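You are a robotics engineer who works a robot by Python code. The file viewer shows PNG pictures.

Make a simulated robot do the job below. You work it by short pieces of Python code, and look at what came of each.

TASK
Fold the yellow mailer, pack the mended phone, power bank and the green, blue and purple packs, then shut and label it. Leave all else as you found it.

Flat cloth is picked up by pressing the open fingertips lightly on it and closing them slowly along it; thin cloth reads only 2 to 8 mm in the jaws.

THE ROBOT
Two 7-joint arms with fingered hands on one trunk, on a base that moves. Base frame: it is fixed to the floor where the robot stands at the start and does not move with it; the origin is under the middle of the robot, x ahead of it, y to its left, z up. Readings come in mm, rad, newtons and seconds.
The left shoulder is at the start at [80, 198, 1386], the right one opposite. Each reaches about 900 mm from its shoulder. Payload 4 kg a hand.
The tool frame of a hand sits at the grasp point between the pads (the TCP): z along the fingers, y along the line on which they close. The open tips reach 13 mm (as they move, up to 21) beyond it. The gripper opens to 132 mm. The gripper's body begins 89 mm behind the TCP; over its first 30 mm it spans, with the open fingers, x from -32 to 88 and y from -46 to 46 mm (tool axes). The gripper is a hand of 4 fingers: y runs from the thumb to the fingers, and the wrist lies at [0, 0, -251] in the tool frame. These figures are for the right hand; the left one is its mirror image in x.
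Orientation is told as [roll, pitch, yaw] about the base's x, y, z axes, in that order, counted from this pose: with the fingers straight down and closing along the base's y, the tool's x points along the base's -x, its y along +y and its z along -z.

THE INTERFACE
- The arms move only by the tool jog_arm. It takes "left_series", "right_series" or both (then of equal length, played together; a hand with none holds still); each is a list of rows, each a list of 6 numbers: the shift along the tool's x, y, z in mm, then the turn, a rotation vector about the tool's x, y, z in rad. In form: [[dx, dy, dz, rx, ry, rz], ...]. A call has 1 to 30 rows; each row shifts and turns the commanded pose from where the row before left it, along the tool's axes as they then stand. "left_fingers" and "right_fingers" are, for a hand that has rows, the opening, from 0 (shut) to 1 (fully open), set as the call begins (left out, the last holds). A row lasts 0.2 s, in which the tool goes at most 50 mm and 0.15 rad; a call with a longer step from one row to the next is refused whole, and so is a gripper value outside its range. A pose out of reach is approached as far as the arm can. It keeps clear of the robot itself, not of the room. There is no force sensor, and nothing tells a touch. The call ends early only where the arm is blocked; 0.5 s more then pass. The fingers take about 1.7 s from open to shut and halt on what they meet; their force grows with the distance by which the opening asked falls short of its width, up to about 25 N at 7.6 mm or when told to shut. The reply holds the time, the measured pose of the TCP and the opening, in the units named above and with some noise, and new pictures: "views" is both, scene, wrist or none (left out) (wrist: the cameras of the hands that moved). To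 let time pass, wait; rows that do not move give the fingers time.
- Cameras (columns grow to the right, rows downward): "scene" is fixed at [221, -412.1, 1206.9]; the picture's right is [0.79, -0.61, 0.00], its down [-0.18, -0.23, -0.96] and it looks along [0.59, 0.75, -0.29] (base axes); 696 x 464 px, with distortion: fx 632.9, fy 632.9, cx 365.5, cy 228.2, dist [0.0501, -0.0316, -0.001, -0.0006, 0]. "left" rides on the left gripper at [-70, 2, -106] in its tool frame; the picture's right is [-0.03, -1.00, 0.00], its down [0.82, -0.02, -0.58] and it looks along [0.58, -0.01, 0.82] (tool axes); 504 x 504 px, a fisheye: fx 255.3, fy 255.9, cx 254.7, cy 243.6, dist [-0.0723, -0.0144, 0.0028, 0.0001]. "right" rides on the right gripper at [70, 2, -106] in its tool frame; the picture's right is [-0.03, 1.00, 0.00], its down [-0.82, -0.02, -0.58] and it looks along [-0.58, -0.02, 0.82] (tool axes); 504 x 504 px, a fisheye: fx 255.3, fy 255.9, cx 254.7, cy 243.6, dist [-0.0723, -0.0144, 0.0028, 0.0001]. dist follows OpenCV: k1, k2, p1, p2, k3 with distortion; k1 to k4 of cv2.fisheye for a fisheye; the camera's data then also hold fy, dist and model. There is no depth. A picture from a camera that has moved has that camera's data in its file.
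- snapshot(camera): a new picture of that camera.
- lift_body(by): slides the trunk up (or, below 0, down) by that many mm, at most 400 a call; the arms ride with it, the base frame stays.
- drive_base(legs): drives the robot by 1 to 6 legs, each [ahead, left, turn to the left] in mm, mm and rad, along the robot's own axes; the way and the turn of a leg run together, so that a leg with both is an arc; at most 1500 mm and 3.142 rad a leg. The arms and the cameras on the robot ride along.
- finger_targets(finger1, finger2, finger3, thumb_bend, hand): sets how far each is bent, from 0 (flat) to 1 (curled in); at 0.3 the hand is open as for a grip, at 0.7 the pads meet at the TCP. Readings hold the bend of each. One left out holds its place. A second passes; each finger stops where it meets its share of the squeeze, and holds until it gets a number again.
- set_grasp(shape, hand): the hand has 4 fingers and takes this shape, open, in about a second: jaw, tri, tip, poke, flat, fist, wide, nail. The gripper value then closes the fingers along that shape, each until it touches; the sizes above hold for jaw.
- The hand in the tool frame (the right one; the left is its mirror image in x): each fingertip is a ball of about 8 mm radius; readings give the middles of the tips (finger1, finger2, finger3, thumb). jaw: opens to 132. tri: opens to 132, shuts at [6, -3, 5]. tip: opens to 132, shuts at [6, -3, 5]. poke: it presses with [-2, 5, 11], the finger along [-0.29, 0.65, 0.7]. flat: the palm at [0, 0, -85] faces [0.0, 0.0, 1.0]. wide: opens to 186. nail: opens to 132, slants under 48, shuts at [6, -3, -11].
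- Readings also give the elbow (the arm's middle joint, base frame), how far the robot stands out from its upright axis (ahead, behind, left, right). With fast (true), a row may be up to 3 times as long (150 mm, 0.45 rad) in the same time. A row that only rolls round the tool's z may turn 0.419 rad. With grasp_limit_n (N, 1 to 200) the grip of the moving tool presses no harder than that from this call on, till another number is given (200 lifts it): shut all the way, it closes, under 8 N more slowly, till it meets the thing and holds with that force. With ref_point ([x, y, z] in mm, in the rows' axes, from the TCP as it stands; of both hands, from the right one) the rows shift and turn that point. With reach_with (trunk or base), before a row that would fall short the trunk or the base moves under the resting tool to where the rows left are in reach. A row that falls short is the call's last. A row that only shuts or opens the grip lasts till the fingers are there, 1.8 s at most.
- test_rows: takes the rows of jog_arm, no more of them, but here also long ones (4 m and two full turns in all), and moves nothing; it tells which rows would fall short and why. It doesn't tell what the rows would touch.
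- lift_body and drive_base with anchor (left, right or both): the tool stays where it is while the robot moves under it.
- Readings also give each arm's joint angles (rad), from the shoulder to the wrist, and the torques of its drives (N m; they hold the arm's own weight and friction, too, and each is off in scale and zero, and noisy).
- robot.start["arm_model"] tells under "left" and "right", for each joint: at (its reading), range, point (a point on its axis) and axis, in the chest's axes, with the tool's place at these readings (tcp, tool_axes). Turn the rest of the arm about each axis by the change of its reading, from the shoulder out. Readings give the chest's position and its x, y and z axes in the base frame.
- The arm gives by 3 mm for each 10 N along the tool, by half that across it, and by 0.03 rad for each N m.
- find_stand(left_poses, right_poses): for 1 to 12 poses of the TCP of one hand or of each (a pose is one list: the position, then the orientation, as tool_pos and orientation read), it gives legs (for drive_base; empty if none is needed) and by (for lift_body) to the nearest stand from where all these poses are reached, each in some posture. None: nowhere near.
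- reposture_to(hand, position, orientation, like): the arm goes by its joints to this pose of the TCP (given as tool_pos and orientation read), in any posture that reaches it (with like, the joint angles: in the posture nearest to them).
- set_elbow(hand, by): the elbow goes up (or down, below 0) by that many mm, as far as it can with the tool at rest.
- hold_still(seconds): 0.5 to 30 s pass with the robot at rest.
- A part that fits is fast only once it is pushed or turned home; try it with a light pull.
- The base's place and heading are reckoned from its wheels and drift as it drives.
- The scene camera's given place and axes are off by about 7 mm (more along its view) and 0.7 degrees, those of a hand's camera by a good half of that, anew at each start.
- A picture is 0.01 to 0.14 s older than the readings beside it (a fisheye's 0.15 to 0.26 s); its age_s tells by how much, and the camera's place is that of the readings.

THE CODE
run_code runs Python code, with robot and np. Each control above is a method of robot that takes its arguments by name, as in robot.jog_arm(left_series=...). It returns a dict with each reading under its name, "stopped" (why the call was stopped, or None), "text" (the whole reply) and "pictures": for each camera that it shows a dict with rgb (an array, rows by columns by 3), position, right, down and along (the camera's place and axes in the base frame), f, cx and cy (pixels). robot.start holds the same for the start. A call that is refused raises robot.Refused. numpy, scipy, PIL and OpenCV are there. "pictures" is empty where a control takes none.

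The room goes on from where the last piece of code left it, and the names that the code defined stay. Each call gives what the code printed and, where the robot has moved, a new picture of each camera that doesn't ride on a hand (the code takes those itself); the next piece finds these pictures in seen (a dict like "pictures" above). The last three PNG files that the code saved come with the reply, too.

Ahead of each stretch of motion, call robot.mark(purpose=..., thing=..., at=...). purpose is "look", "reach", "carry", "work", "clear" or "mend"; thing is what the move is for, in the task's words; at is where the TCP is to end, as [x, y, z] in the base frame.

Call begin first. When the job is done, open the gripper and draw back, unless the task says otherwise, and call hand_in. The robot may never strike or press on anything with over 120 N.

Request:
begin()

```text
The code runs in /workdir/runs/start0.
time: 0.0
left_tool_pos: [348.0, 400.4, 994.8]
left_orientation: [0.0, 0.0, 0.001]
left_gripper_width: 132.0
left_shape: jaw
left_bend: [0.3, 0.3, 0.3, 0.3]
left_fingertips: [[-18.3, 74.5, 5.5], [17.8, 73.7, 5.0], [18.6, -73.5, 5.4], [-17.9, -73.8, 4.4]]
left_joint angles: [0.651, -0.688, 1.478, 1.171, 1.038, -2.569, 1.958]
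left_joint torques: [0.85, 6.42, 12.42, 5.7, -0.09, 0.02, -0.02]
left_elbow: [111.3, 220.4, 1161.1]
right_tool_pos: [317.1, 33.1, 1015.0]
right_orientation: [-0.001, 0.003, -0.001]
right_gripper_width: 131.9
right_shape: jaw
right_bend: [0.3, 0.3, 0.3, 0.3]
right_fingertips: [[18.5, 73.8, 5.0], [-18.6, 74.6, 4.4], [-18.3, -74.0, 4.7], [18.2, -74.0, 5.2]]
right_joint angles: [-0.771, -0.639, 1.408, 1.292, 1.847, 2.861, 1.047]
right_joint torques: [-0.97, 7.45, 10.09, 7.51, -0.14, -0.13, 0.12]
right_elbow: [111.3, -167.6, 1158.8]
trunk travel left (down, up): [-795.0, 45.0]
robot x, y, heading: [-1.5, 3.3, 0.004]
stands out: [442.0, 275.0, 484.0, 352.0]
chest position: [0.7, 1.5, 1386.1]
chest axes: [[1.0, 0.0, -0.001], [0.0, 1.0, -0.0008], [0.001, 0.0008, 1.0]]
at 0 s; pictures: scene
```

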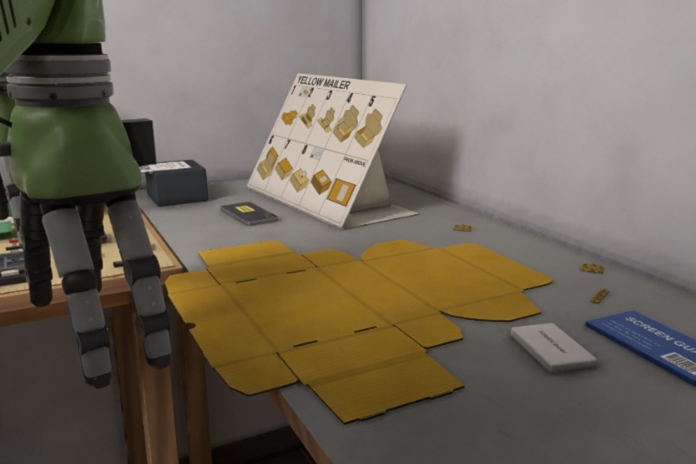

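```python
from PIL import Image
import json
def save(p,name,scale=1):
    im=Image.fromarray(p['rgb'])
    if scale!=1: im=im.resize((int(im.width*scale),int(im.height*scale)),Image.LANCZOS)
    im.save(name)
print(robot.start.keys())
print(robot.start['text'])
print(robot.start['arm_model'])
P={}
for c in ['scene','left','right']:
    r=robot.snapshot(camera=c)
    p=r['pictures'][c]; P[c]=p
    print({k:v for k,v in p.items() if k!='rgb'})
    save(p,c+'.png',2)
```

```text
dict_keys(['stopped', 'text', 'time', 'left_tool_pos', 'left_orientation', 'left_gripper_width', 'left_shape', 'left_bend', 'left_fingertips', 'left_joint angles', 'left_joint torques', 'left_elbow', 'right_tool_pos', 'right_orientation', 'right_gripper_width', 'right_shape', 'right_bend', 'right_fingertips', 'right_joint angles', 'right_joint torques', 'right_elbow', 'trunk travel left (down, up)', 'robot x, y, heading', 'stands out', 'chest position', 'chest axes', 'pictures', 'arm_model'])
time: 0.0
left_tool_pos: [348.0, 400.4, 994.8]
left_orientation: [0.0, 0.0, 0.001]
left_gripper_width: 132.0
left_shape: jaw
left_bend: [0.3, 0.3, 0.3, 0.3]
left_fingertips: [[-18.3, 74.5, 5.5], [17.8, 73.7, 5.0], [18.6, -73.5, 5.4], [-17.9, -73.8, 4.4]]
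left_joint angles: [0.651, -0.688, 1.478, 1.171, 1.038, -2.569, 1.958]
left_joint torques: [0.85, 6.42, 12.42, 5.7, -0.09, 0.02, -0.02]
left_elbow: [111.3, 220.4, 1161.1]
right_tool_pos: [317.1, 33.1, 1015.0]
right_orientation: [-0.001, 0.003, -0.001]
right_gripper_width: 131.9
right_shape: jaw
right_bend: [0.3, 0.3, 0.3, 0.3]
right_fingertips: [[18.5, 73.8, 5.0], [-18.6, 74.6, 4.4], [-18.3, -74.0, 4.7], [18.2, -74.0, 5.2]]
right_joint angles: [-0.771, -0.639, 1.408, 1.292, 1.847, 2.861, 1.047]
right_joint torques: [-0.97, 7.45, 10.09, 7.51, -0.14, -0.13, 0.12]
right_elbow: [111.3, -167.6, 1158.8]
trunk travel left (down, up): [-795.0, 45.0]
robot x, y, heading: [-1.5, 3.3, 0.004]
stands out: [442.0, 275.0, 484.0, 352.0]
chest position: [0.7, 1.5, 1386.1]
chest axes: [[1.0, 0.0, -0.001], [0.0, 1.0, -0.0008], [0.001, 0.0008, 1.0]]
{'left': {'at': [0.65048, -0.68783, 1.47777, 1.17112, 1.03777, -2.56843, 1.95808], 'range': [[-1.8675, 1.8675], [-1.15192, 2.16421], [-0.45379, 1.65806], [0.03491, 2.56563], [-2.86234, 2.86234], [-2.86234, 2.86234], [-3.00197, 3.00197]], 'point': [[78.5, 196.4, 100.4], [78.6, 196.5, 0.4], [-6.1, 132.0, -129.5], [109.1, 219.7, -222.0], [191.9, 282.7, -218.0], [344.5, 398.8, -138.8], [344.6, 398.9, -208.8]], 'axis': [[-0.001, -0.0008, 1.0], [0.6056, -0.7958, 0.0], [0.6056, -0.7958, 0.0], [0.6056, -0.7958, 0.0], [-0.7356, -0.5598, -0.3816], [-0.3279, -0.8025, 0.4985], [-0.0012, -0.0016, 1.0]], 'slides': [False, False, False, False, False, False, False], 'tcp': [344.8, 399.2, -390.2], 'tool_axes': [[-1.0, 0.0003, -0.0012], [0.0003, 1.0, 0.0016], [0.0012, 0.0016, -1.0]]}, 'right': {'at': [-0.77161, -0.63949, 1.40813, 1.29172, 1.84708, 2.86007, 1.0479], 'range': [[-1.8675, 1.8675], [-1.15192, 2.16421], [-0.45379, 1.65806], [0.03491, 2.56563], [-2.86234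, 2.86234], [-2.86234, 2.86234], [-3.00197, 3.00197]], 'point': [[78.5, -198.7, 100.1], [78.6, -198.6, 0.1], [6.9, -268.4, -134.8], [109.2, -168.8, -230.3], [183.1, -96.9, -216.1], [314.3, 30.7, -118.2], [314.4, 30.7, -188.2]], 'axis': [[0.001, 0.0008, -1.0], [0.6973, -0.7168, 0.0002], [0.6973, -0.7168, 0.0002], [0.6973, -0.7168, 0.0002], [0.6321, 0.615, 0.4714], [0.4331, 0.7507, -0.4989], [0.0011, 0.001, -1.0]], 'slides': [False, False, False, False, False, False, False], 'tcp': [314.6, 30.9, -369.6], 'tool_axes': [[-1.0, 0.0001, -0.0011], [0.0001, 1.0, 0.001], [0.0011, 0.001, -1.0]]}}
{'position': array([ 221. , -412.1, 1206.9]), 'right': array([ 0.7897, -0.6135,  0.    ]), 'down': array([-0.1809, -0.2329, -0.9555]), 'along': array([ 0.5862,  0.7546, -0.2949]), 'f': 632.9, 'cx': 365.5, 'cy': 228.2, 'fy': 632.9, 'dist': array([ 0.0501, -0.0316, -0.001 , -0.0006,  0.    ]), 'model': 'radial', 'age_s': 0.04}
{'position': array([ 416. ,  402.1, 1100.3]), 'right': array([ 0.0261, -0.9997, -0.0015]), 'down': array([-0.8157, -0.0222,  0.578 ]), 'along': array([-0.5779, -0.0139, -0.816 ]), 'f': 255.3, 'cx': 254.7, 'cy': 243.6, 'fy': 255.9, 'dist': array([-0.0723, -0.0144,  0.0028,  0.0001]), 'model': 'fisheye', 'age_s': 0.181}
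{'position': array([ 247.8,   34.9, 1120.5]), 'right': array([ 0.0255,  0.9997, -0.0016]), 'down': array([ 0.8161, -0.0198,  0.5777]), 'along': array([ 0.5774, -0.0161, -0.8163]), 'f': 255.3, 'cx': 254.7, 'cy': 243.6, 'fy': 255.9, 'dist': array([-0.0723, -0.0144,  0.0028,  0.0001]), 'model': 'fisheye', 'age_s': 0.208}
at 0 s; pictures: scene.png, left.png, right.png
```

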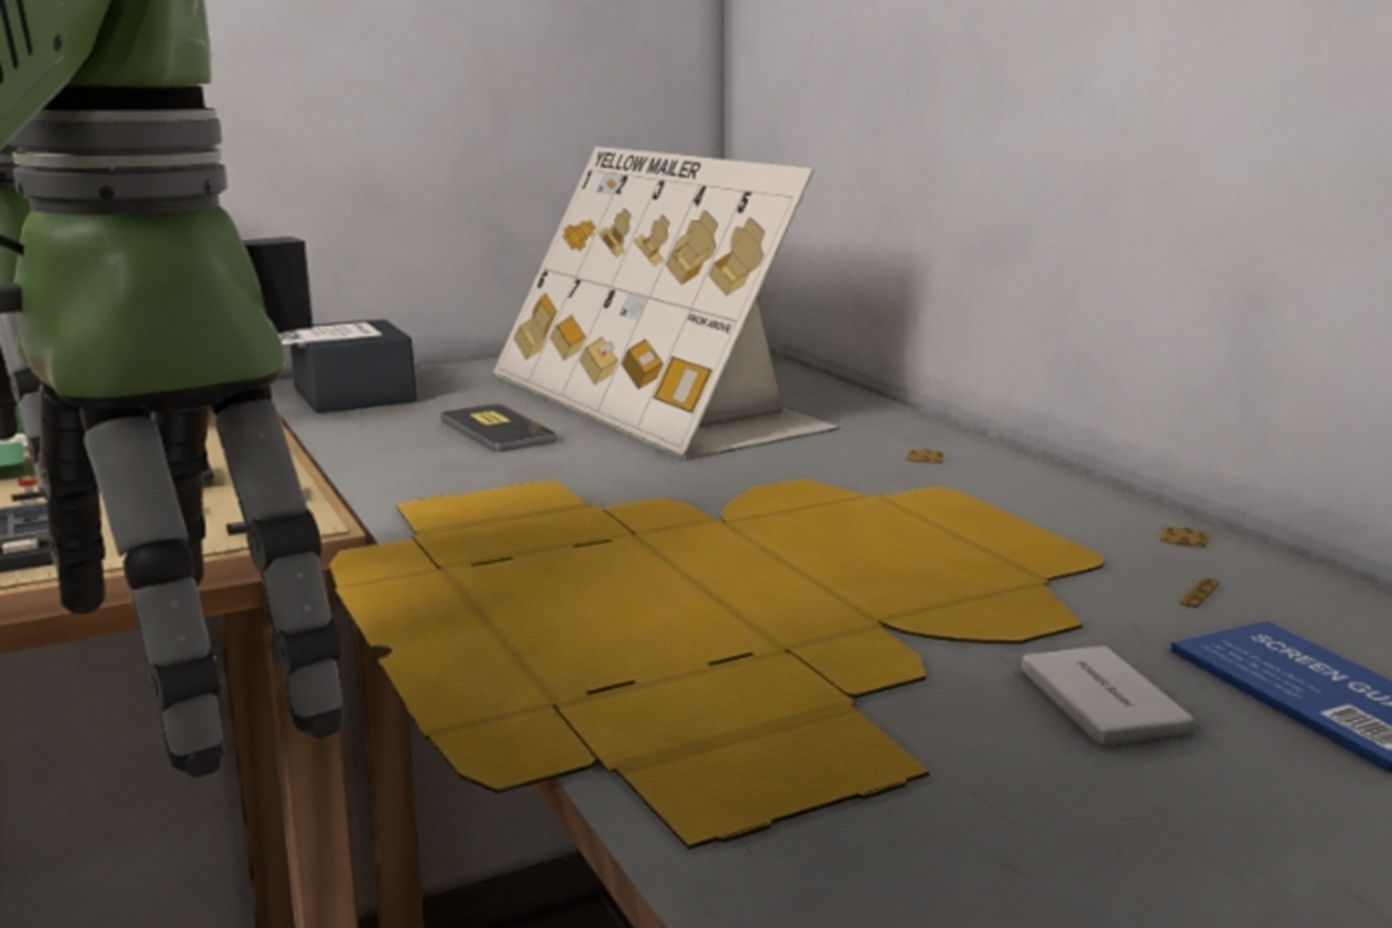

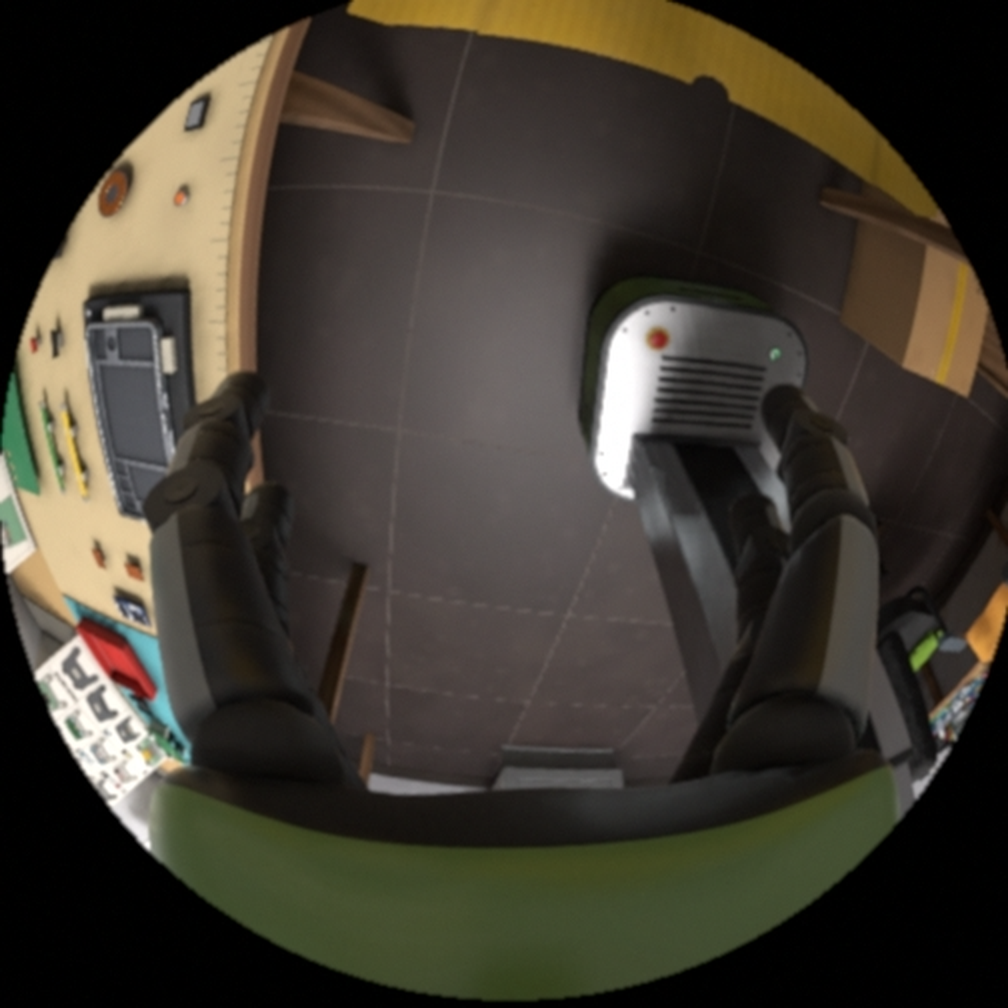

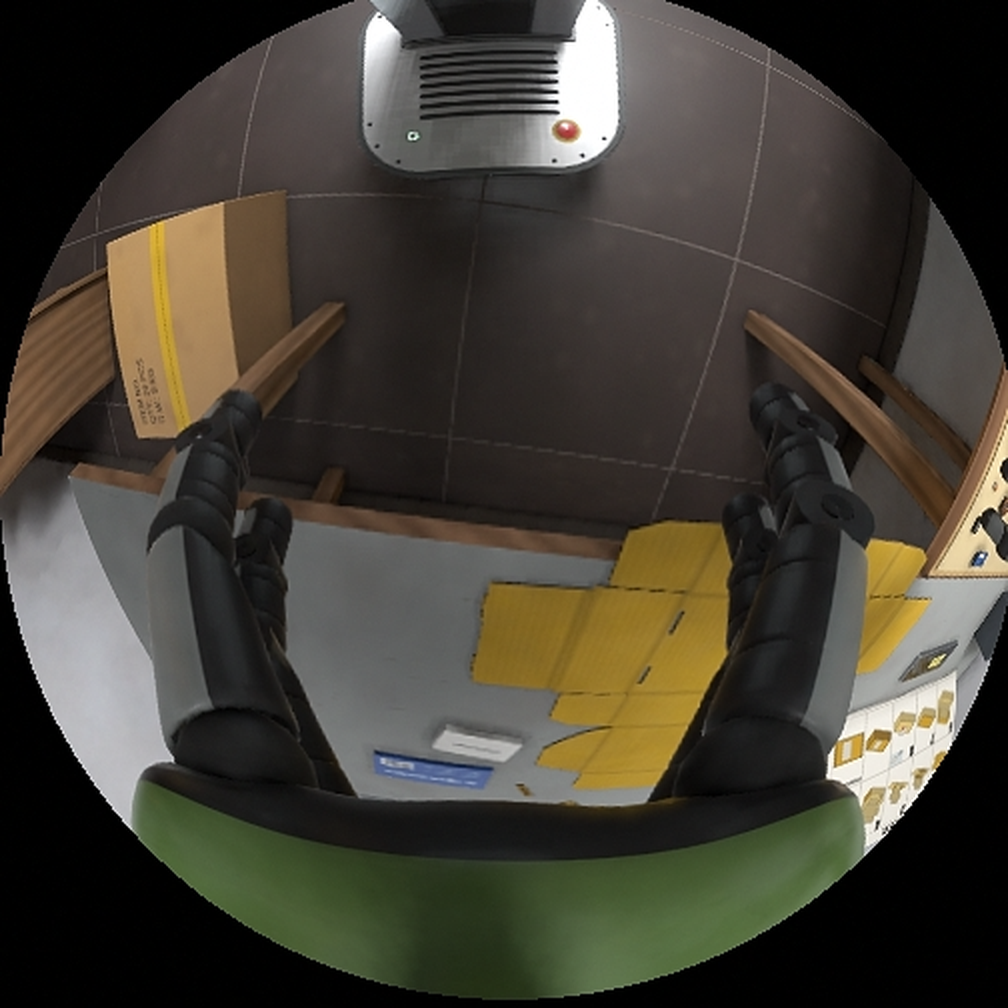

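```python
import cv2
def crop(p,box,name,scale=4):
    rgb=p['rgb'] if isinstance(p,dict) else p
    im=Image.fromarray(rgb).crop(box)
    im=im.resize((int(im.width*scale),int(im.height*scale)),Image.BICUBIC); im.save(name)
def avgsnap(c,n=8):
    acc=[];
    for i in range(n):
        p=robot.snapshot(camera=c)['pictures'][c]; acc.append(p['rgb'].astype(float))
    q=dict(p); q['rgb']=np.clip(np.mean(acc,0),0,255).astype(np.uint8); return q
S0=avgsnap('scene',10); R0=avgsnap('right',6); L0=avgsnap('left',6)
crop(S0,(235,60,425,240),'a.png',7)
crop(S0,(150,220,570,440),'b.png',3.5)
crop(R0,(150,230,504,450),'c.png',4)
```

```text
at 0 s; pictures: a.png, b.png, c.png
```

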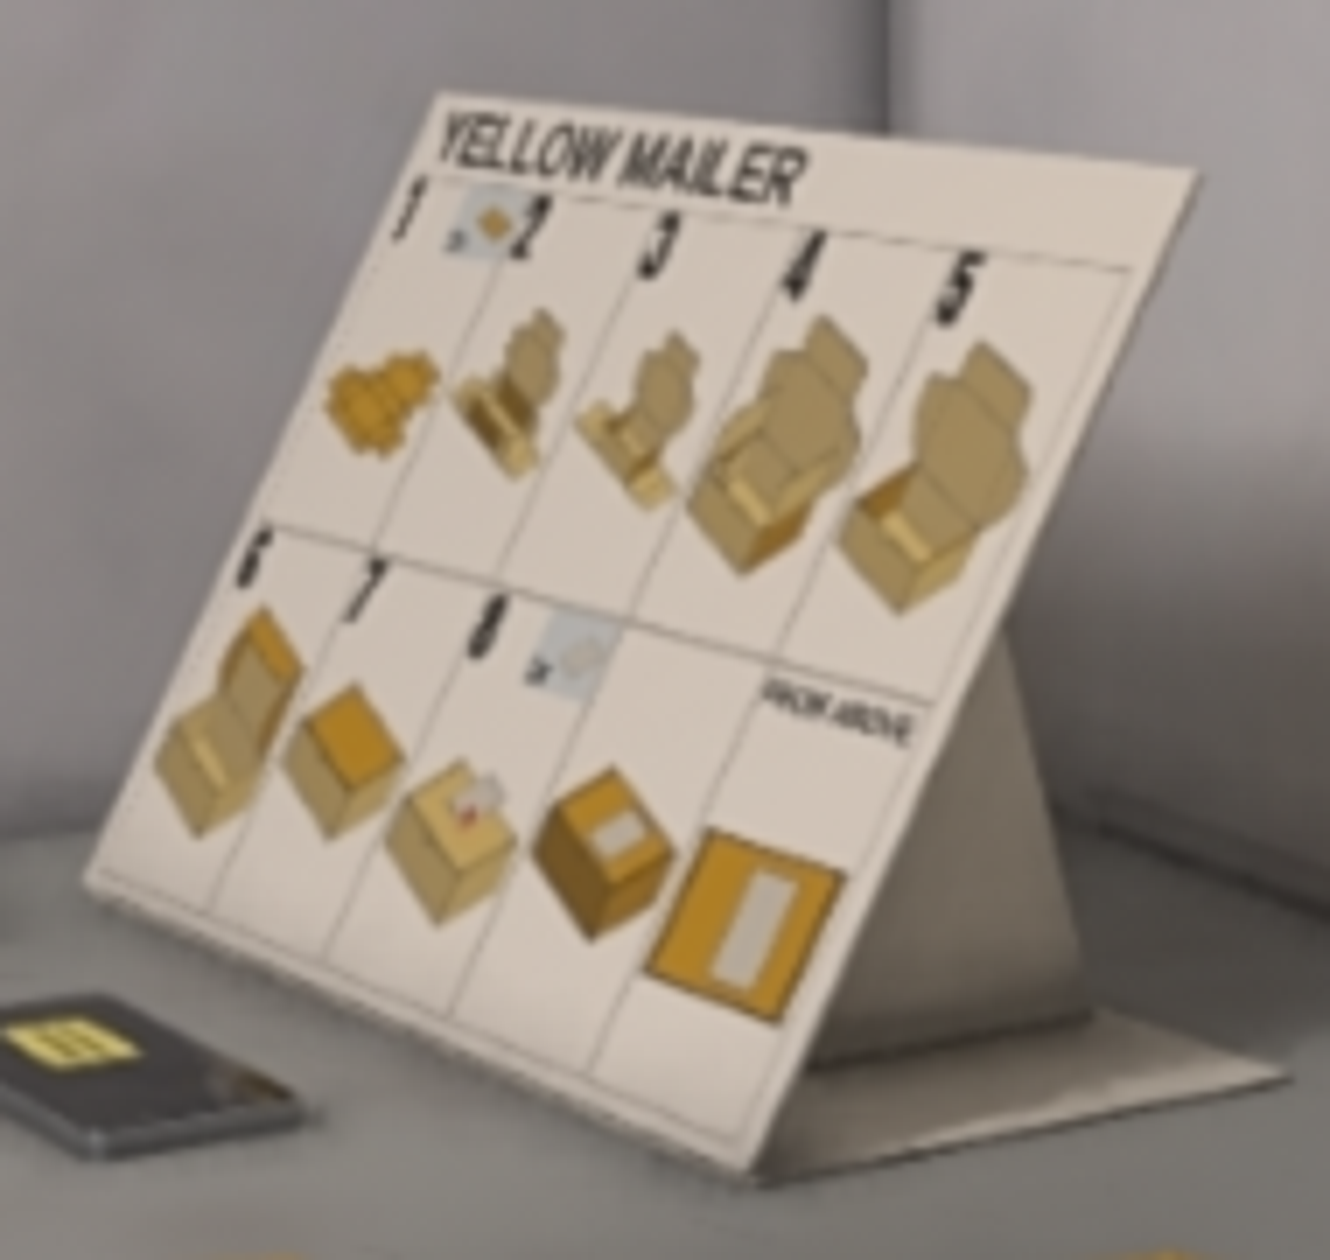

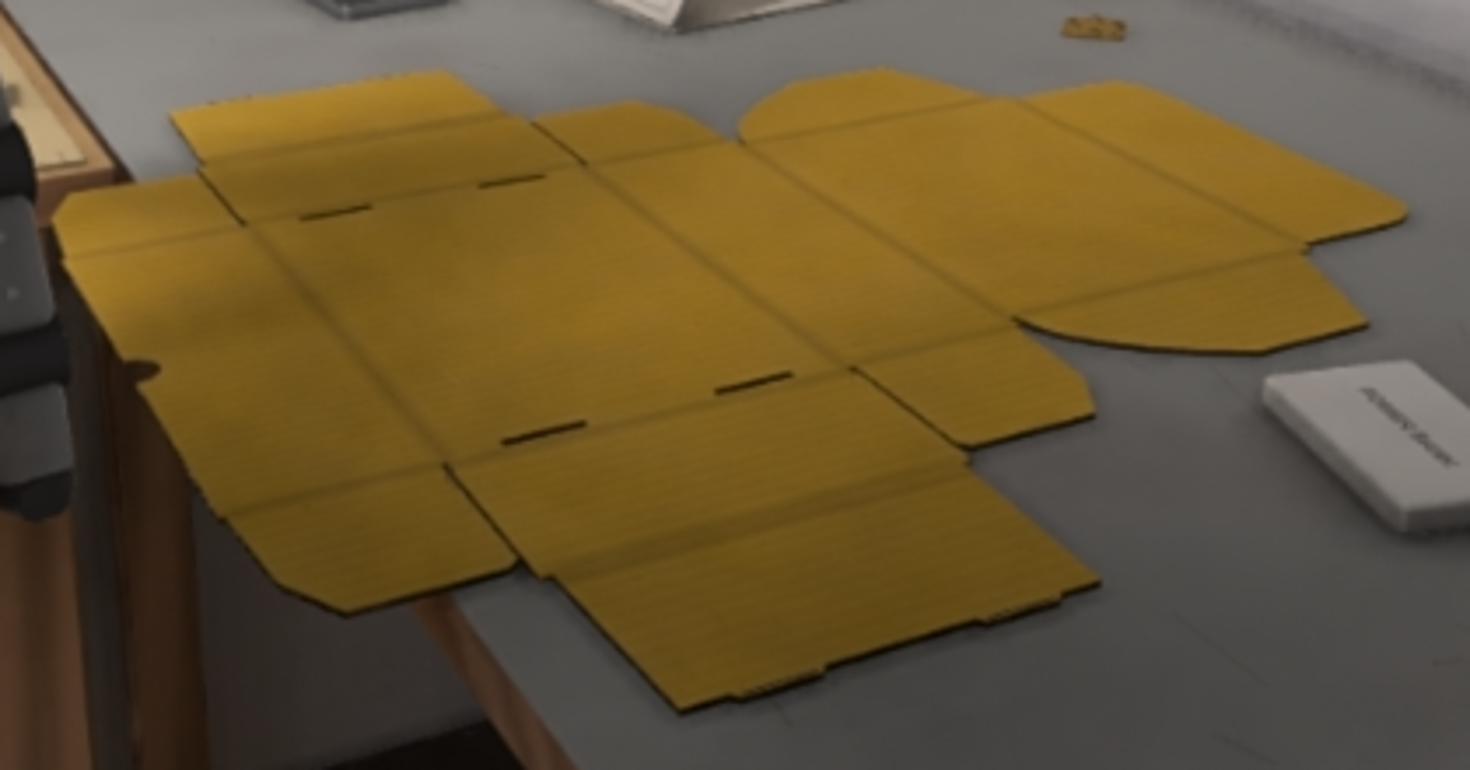

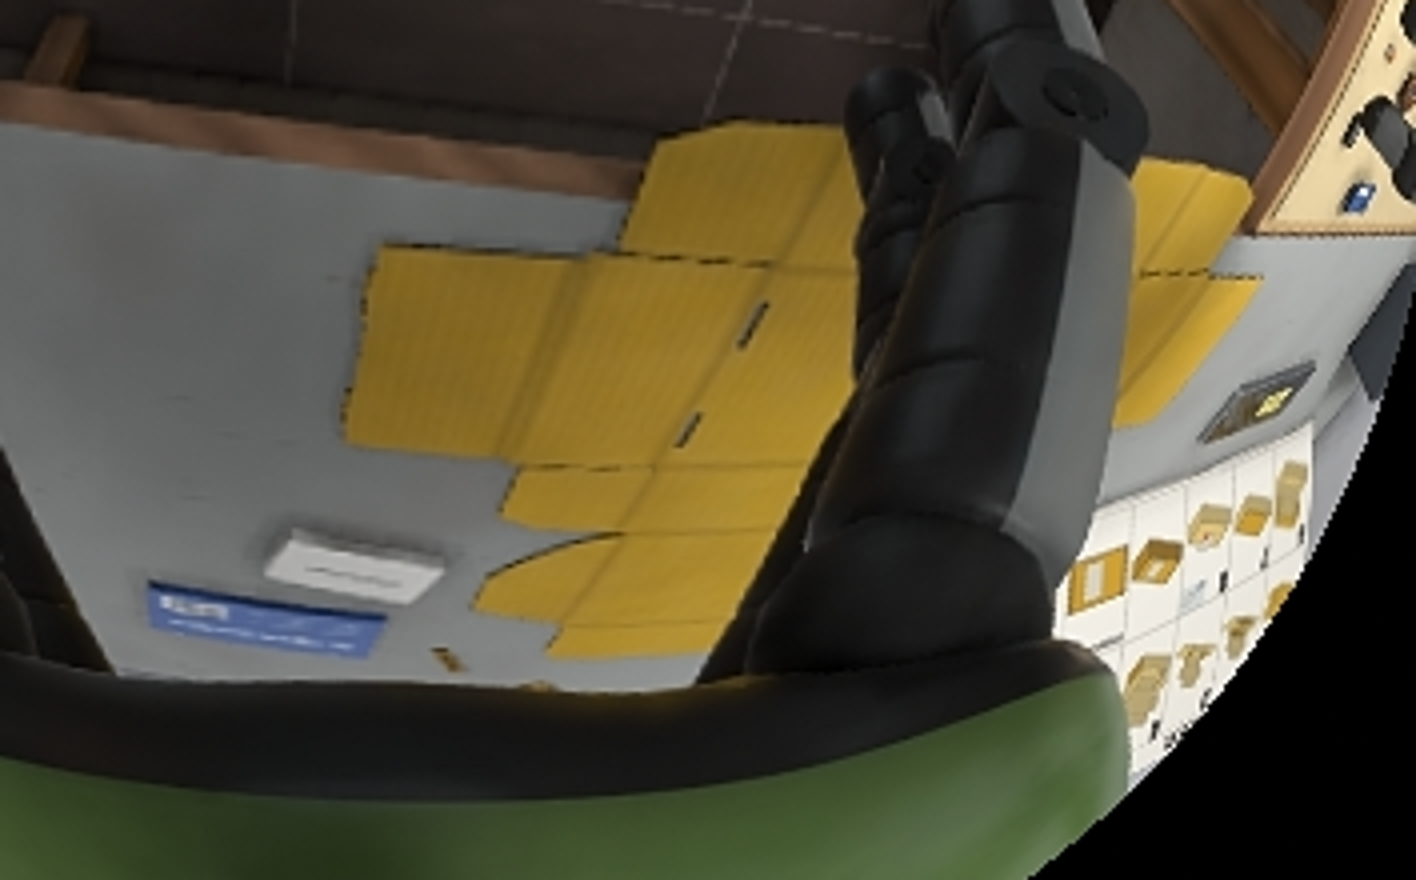

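```python
def Rcam(p): return np.array([p['right'],p['down'],p['along']])
def Kmat(p): return np.array([[p['f'],0,p['cx']],[0,p['fy'],p['cy']],[0,0,1.]])
def ray(p,u,v):
    if p['model']=='fisheye':
        xd=(u-p['cx'])/p['f']; yd=(v-p['cy'])/p['fy']; td=np.hypot(xd,yd); k=p['dist']; t=td
        for _ in range(30):
            t=t-(t*(1+k[0]*t**2+k[1]*t**4+k[2]*t**6+k[3]*t**8)-td)/(1+3*k[0]*t**2+5*k[1]*t**4+7*k[2]*t**6+9*k[3]*t**8)
        d=np.array([np.sin(t)*xd/max(td,1e-9),np.sin(t)*yd/max(td,1e-9),np.cos(t)])
    else:
        x=cv2.undistortPoints(np.array([[[u,v]]],float),Kmat(p),np.array(p['dist']))[0,0]
        d=np.array([x[0],x[1],1.])
    d=Rcam(p).T@d
    return d/np.linalg.norm(d)
def proj(p,X):
    X=np.atleast_2d(np.array(X,float)); c=(X-p['position'])@Rcam(p).T; k=p['dist']
    if p['model']=='fisheye':
        r=np.hypot(c[:,0],c[:,1]); t=np.arctan2(r,c[:,2]); td=t*(1+k[0]*t**2+k[1]*t**4+k[2]*t**6+k[3]*t**8)
        x=td*c[:,0]/np.maximum(r,1e-9); y=td*c[:,1]/np.maximum(r,1e-9)
    else:
        a=c[:,0]/c[:,2]; b=c[:,1]/c[:,2]; r2=a*a+b*b; g=1+k[0]*r2+k[1]*r2**2+k[4]*r2**3
        x=a*g+2*k[2]*a*b+k[3]*(r2+2*a*a); y=b*g+k[2]*(r2+2*b*b)+2*k[3]*a*b
    return np.stack([p['f']*x+p['cx'],p['fy']*y+p['cy']],1)
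def onz(p,u,v,z):
    d=ray(p,u,v); o=p['position']; return o+d*(z-o[2])/d[2]
def onplane(p,u,v,pt,n):
    d=ray(p,u,v); o=p['position']; n=np.array(n,float); return o+d*((np.array(pt)-o)@n)/(d@n)
def tri(obs):
    A=np.zeros((3,3)); b=np.zeros(3)
    for p,u,v in obs:
        d=ray(p,u,v); M=np.eye(3)-np.outer(d,d); A+=M; b+=M@p['position']
    X=np.linalg.solve(A,b)
    return X,[round(float(np.linalg.norm(np.cross(X-p['position'],ray(p,u,v)))),1) for p,u,v in obs]
np.set_printoptions(precision=1,suppress=True)
sb=lambda x,y:(150+x/3.5-0.5,220+y/3.5-0.5)
rb=lambda x,y:(150+x/4-0.5,230+y/4-0.5)
pairs={'in_fr':((680,710),(380,245)),'in_br':((1101,580),(345,441)),'base_fr':((447,464),(783,266)),'base_br':((853,368),(655,467)),
'slot1a':((503,442),(767,303)),'slot1b':((585,424),(743,348)),'slot2a':((716,392),(700,413)),'slot2b':((792,374),(680,447)),
'lid_r':((1016,319),(622,534)),'wing_tip':((1368,323),(473,607)),'lidfr':((1305,248),(565,625)),'inl_f':((170,113),(1262,278))}
for k,(a,b) in pairs.items():
    print(k,*tri([(S0,*sb(*a)),(R0,*rb(*b))]))
```

```text
in_fr [524.1  12.1 852.9] [0.6, 0.6]
in_br [661.9 -12.2 853. ] [0.9, 0.9]
base_fr [547.6 176.  850.6] [0.2, 0.2]
base_br [696.5 142.9 853.6] [0.3, 0.3]
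slot1a [567.2 172.6 853.7] [0.1, 0.1]
slot1b [597.6 168.2 853. ] [0.6, 0.6]
slot2a [645.1 156.7 854.9] [0.3, 0.3]
slot2b [676.  152.3 854.3] [0.3, 0.3]
lid_r [771.2 135.7 854.5] [0.3, 0.3]
wing_tip [873.5  52.4 854.1] [0.6, 0.6]
lidfr [917.  116.6 853.2] [0.4, 0.4]
inl_f [615.4 551.1 857. ] [0.8, 0.8]
at 0 s; pictures: none, as the robot has not moved
```

```python
from PIL import ImageDraw
def topview(p,z,xr,yr,s=1.0,name=None,grid=50):
    # image: up = +x, left = +y
    H=int((xr[1]-xr[0])*s); W=int((yr[1]-yr[0])*s)
    xs=xr[1]-(np.arange(H)+.5)/s; ys=yr[1]-(np.arange(W)+.5)/s
    XX,YY=np.meshgrid(xs,ys,indexing='ij'); X=np.stack([XX.ravel(),YY.ravel(),np.full(XX.size,z)],1)
    uv=proj(p,X); c=(X-p['position'])@p['along']
    if p['model']!='fisheye': uv[c<50]=-99
    im=cv2.remap(p['rgb'],uv[:,0].reshape(H,W).astype(np.float32),uv[:,1].reshape(H,W).astype(np.float32),cv2.INTER_CUBIC)
    im=Image.fromarray(im)
    if grid:
        d=ImageDraw.Draw(im,'RGBA')
        for x in range(int(np.ceil(xr[0]/grid))*grid,int(xr[1])+1,grid):
            r=(xr[1]-x)*s; d.line([(0,r),(W,r)],fill=(0,255,255,60)); d.text((2,r),str(x),fill=(0,255,255,255))
        for y in range(int(np.ceil(yr[0]/grid))*grid,int(yr[1])+1,grid):
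            c=(yr[1]-y)*s; d.line([(c,0),(c,H)],fill=(0,255,255,60)); d.text((c+2,2),str(y),fill=(0,255,255,255))
    if name: im.save(name)
    return im
topview(S0,853.5,(400,1250),(-300,1050),1.1,'a.png')
topview(R0,853.5,(300,1250),(-700,900),0.9,'b.png')
topview(L0,853.5,(-400,700),(0,1200),1.0,'c.png')
```

```text
at 0 s; pictures: a.png, b.png, c.png
```

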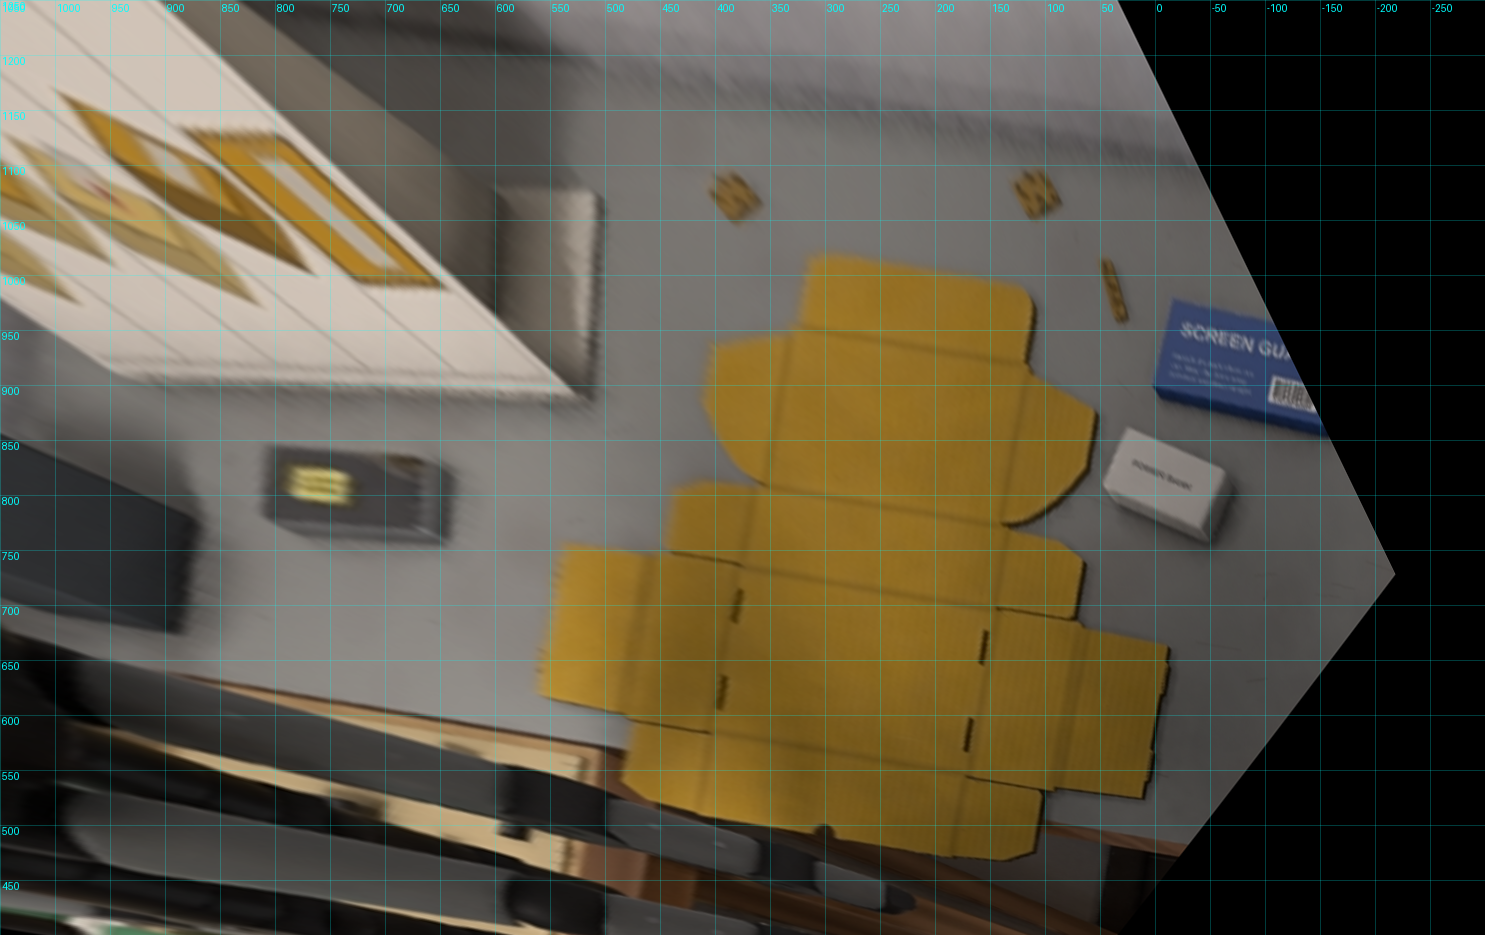

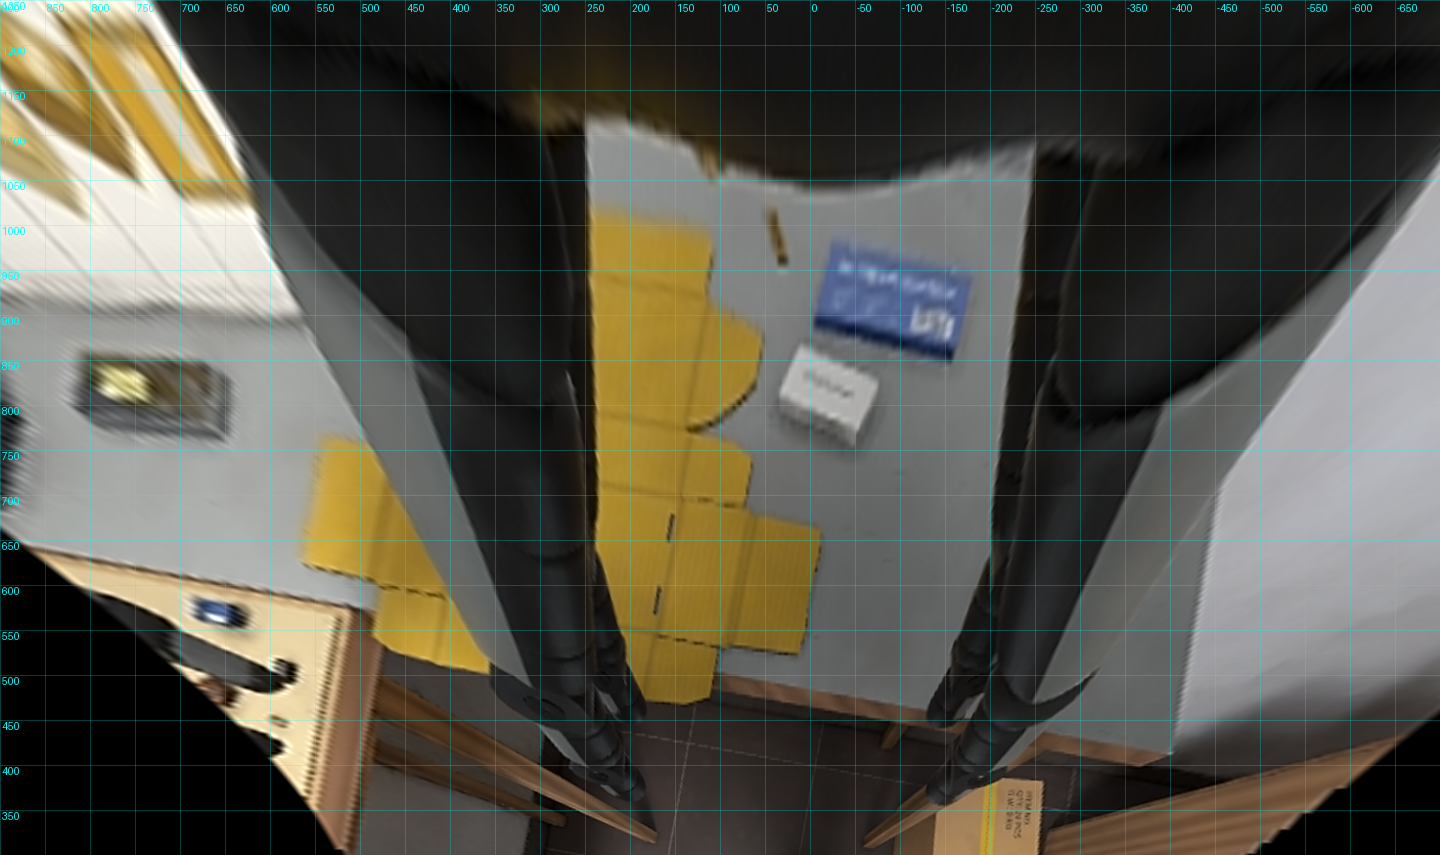

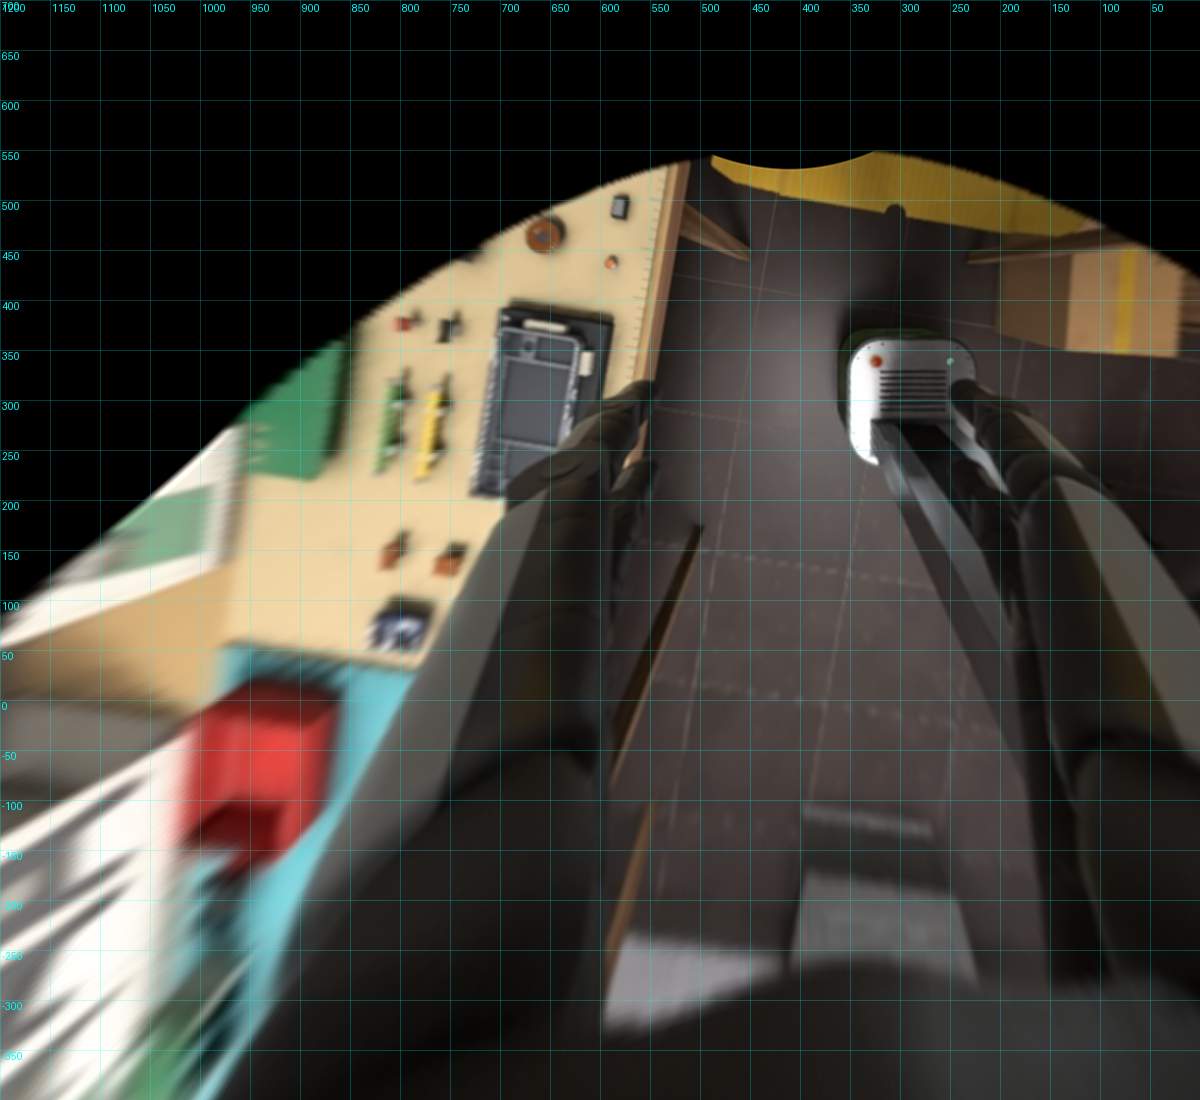

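```python
def persp(p,yaw,pitch,fov=70,W=900,H=700,name=None,gain=1.0):
    # virtual pinhole view, upright, from camera p
    a=np.array([np.cos(pitch)*np.cos(yaw),np.cos(pitch)*np.sin(yaw),np.sin(pitch)])
    r=np.array([np.sin(yaw),-np.cos(yaw),0]); d=np.cross(a,r)
    f=W/2/np.tan(np.radians(fov)/2)
    U,V=np.meshgrid(np.arange(W)-W/2,np.arange(H)-H/2)
    X=p['position']+(a[None]*f+U.reshape(-1,1)*r+V.reshape(-1,1)*d)
    uv=proj(p,X)
    im=cv2.remap(p['rgb'],uv[:,0].reshape(H,W).astype(np.float32),uv[:,1].reshape(H,W).astype(np.float32),cv2.INTER_CUBIC)
    im=Image.fromarray(np.clip(im*gain,0,255).astype(np.uint8))
    if name: im.save(name)
    return im
persp(L0,np.radians(-150),np.radians(-25),90,1200,800,'a.png',1.5)
crop(S0,(0,90,260,330),'b.png',5)
persp(R0,np.radians(-70),np.radians(-35),90,1200,800,'c.png',1.2)
```

```text
at 0 s; pictures: a.png, b.png, c.png
```

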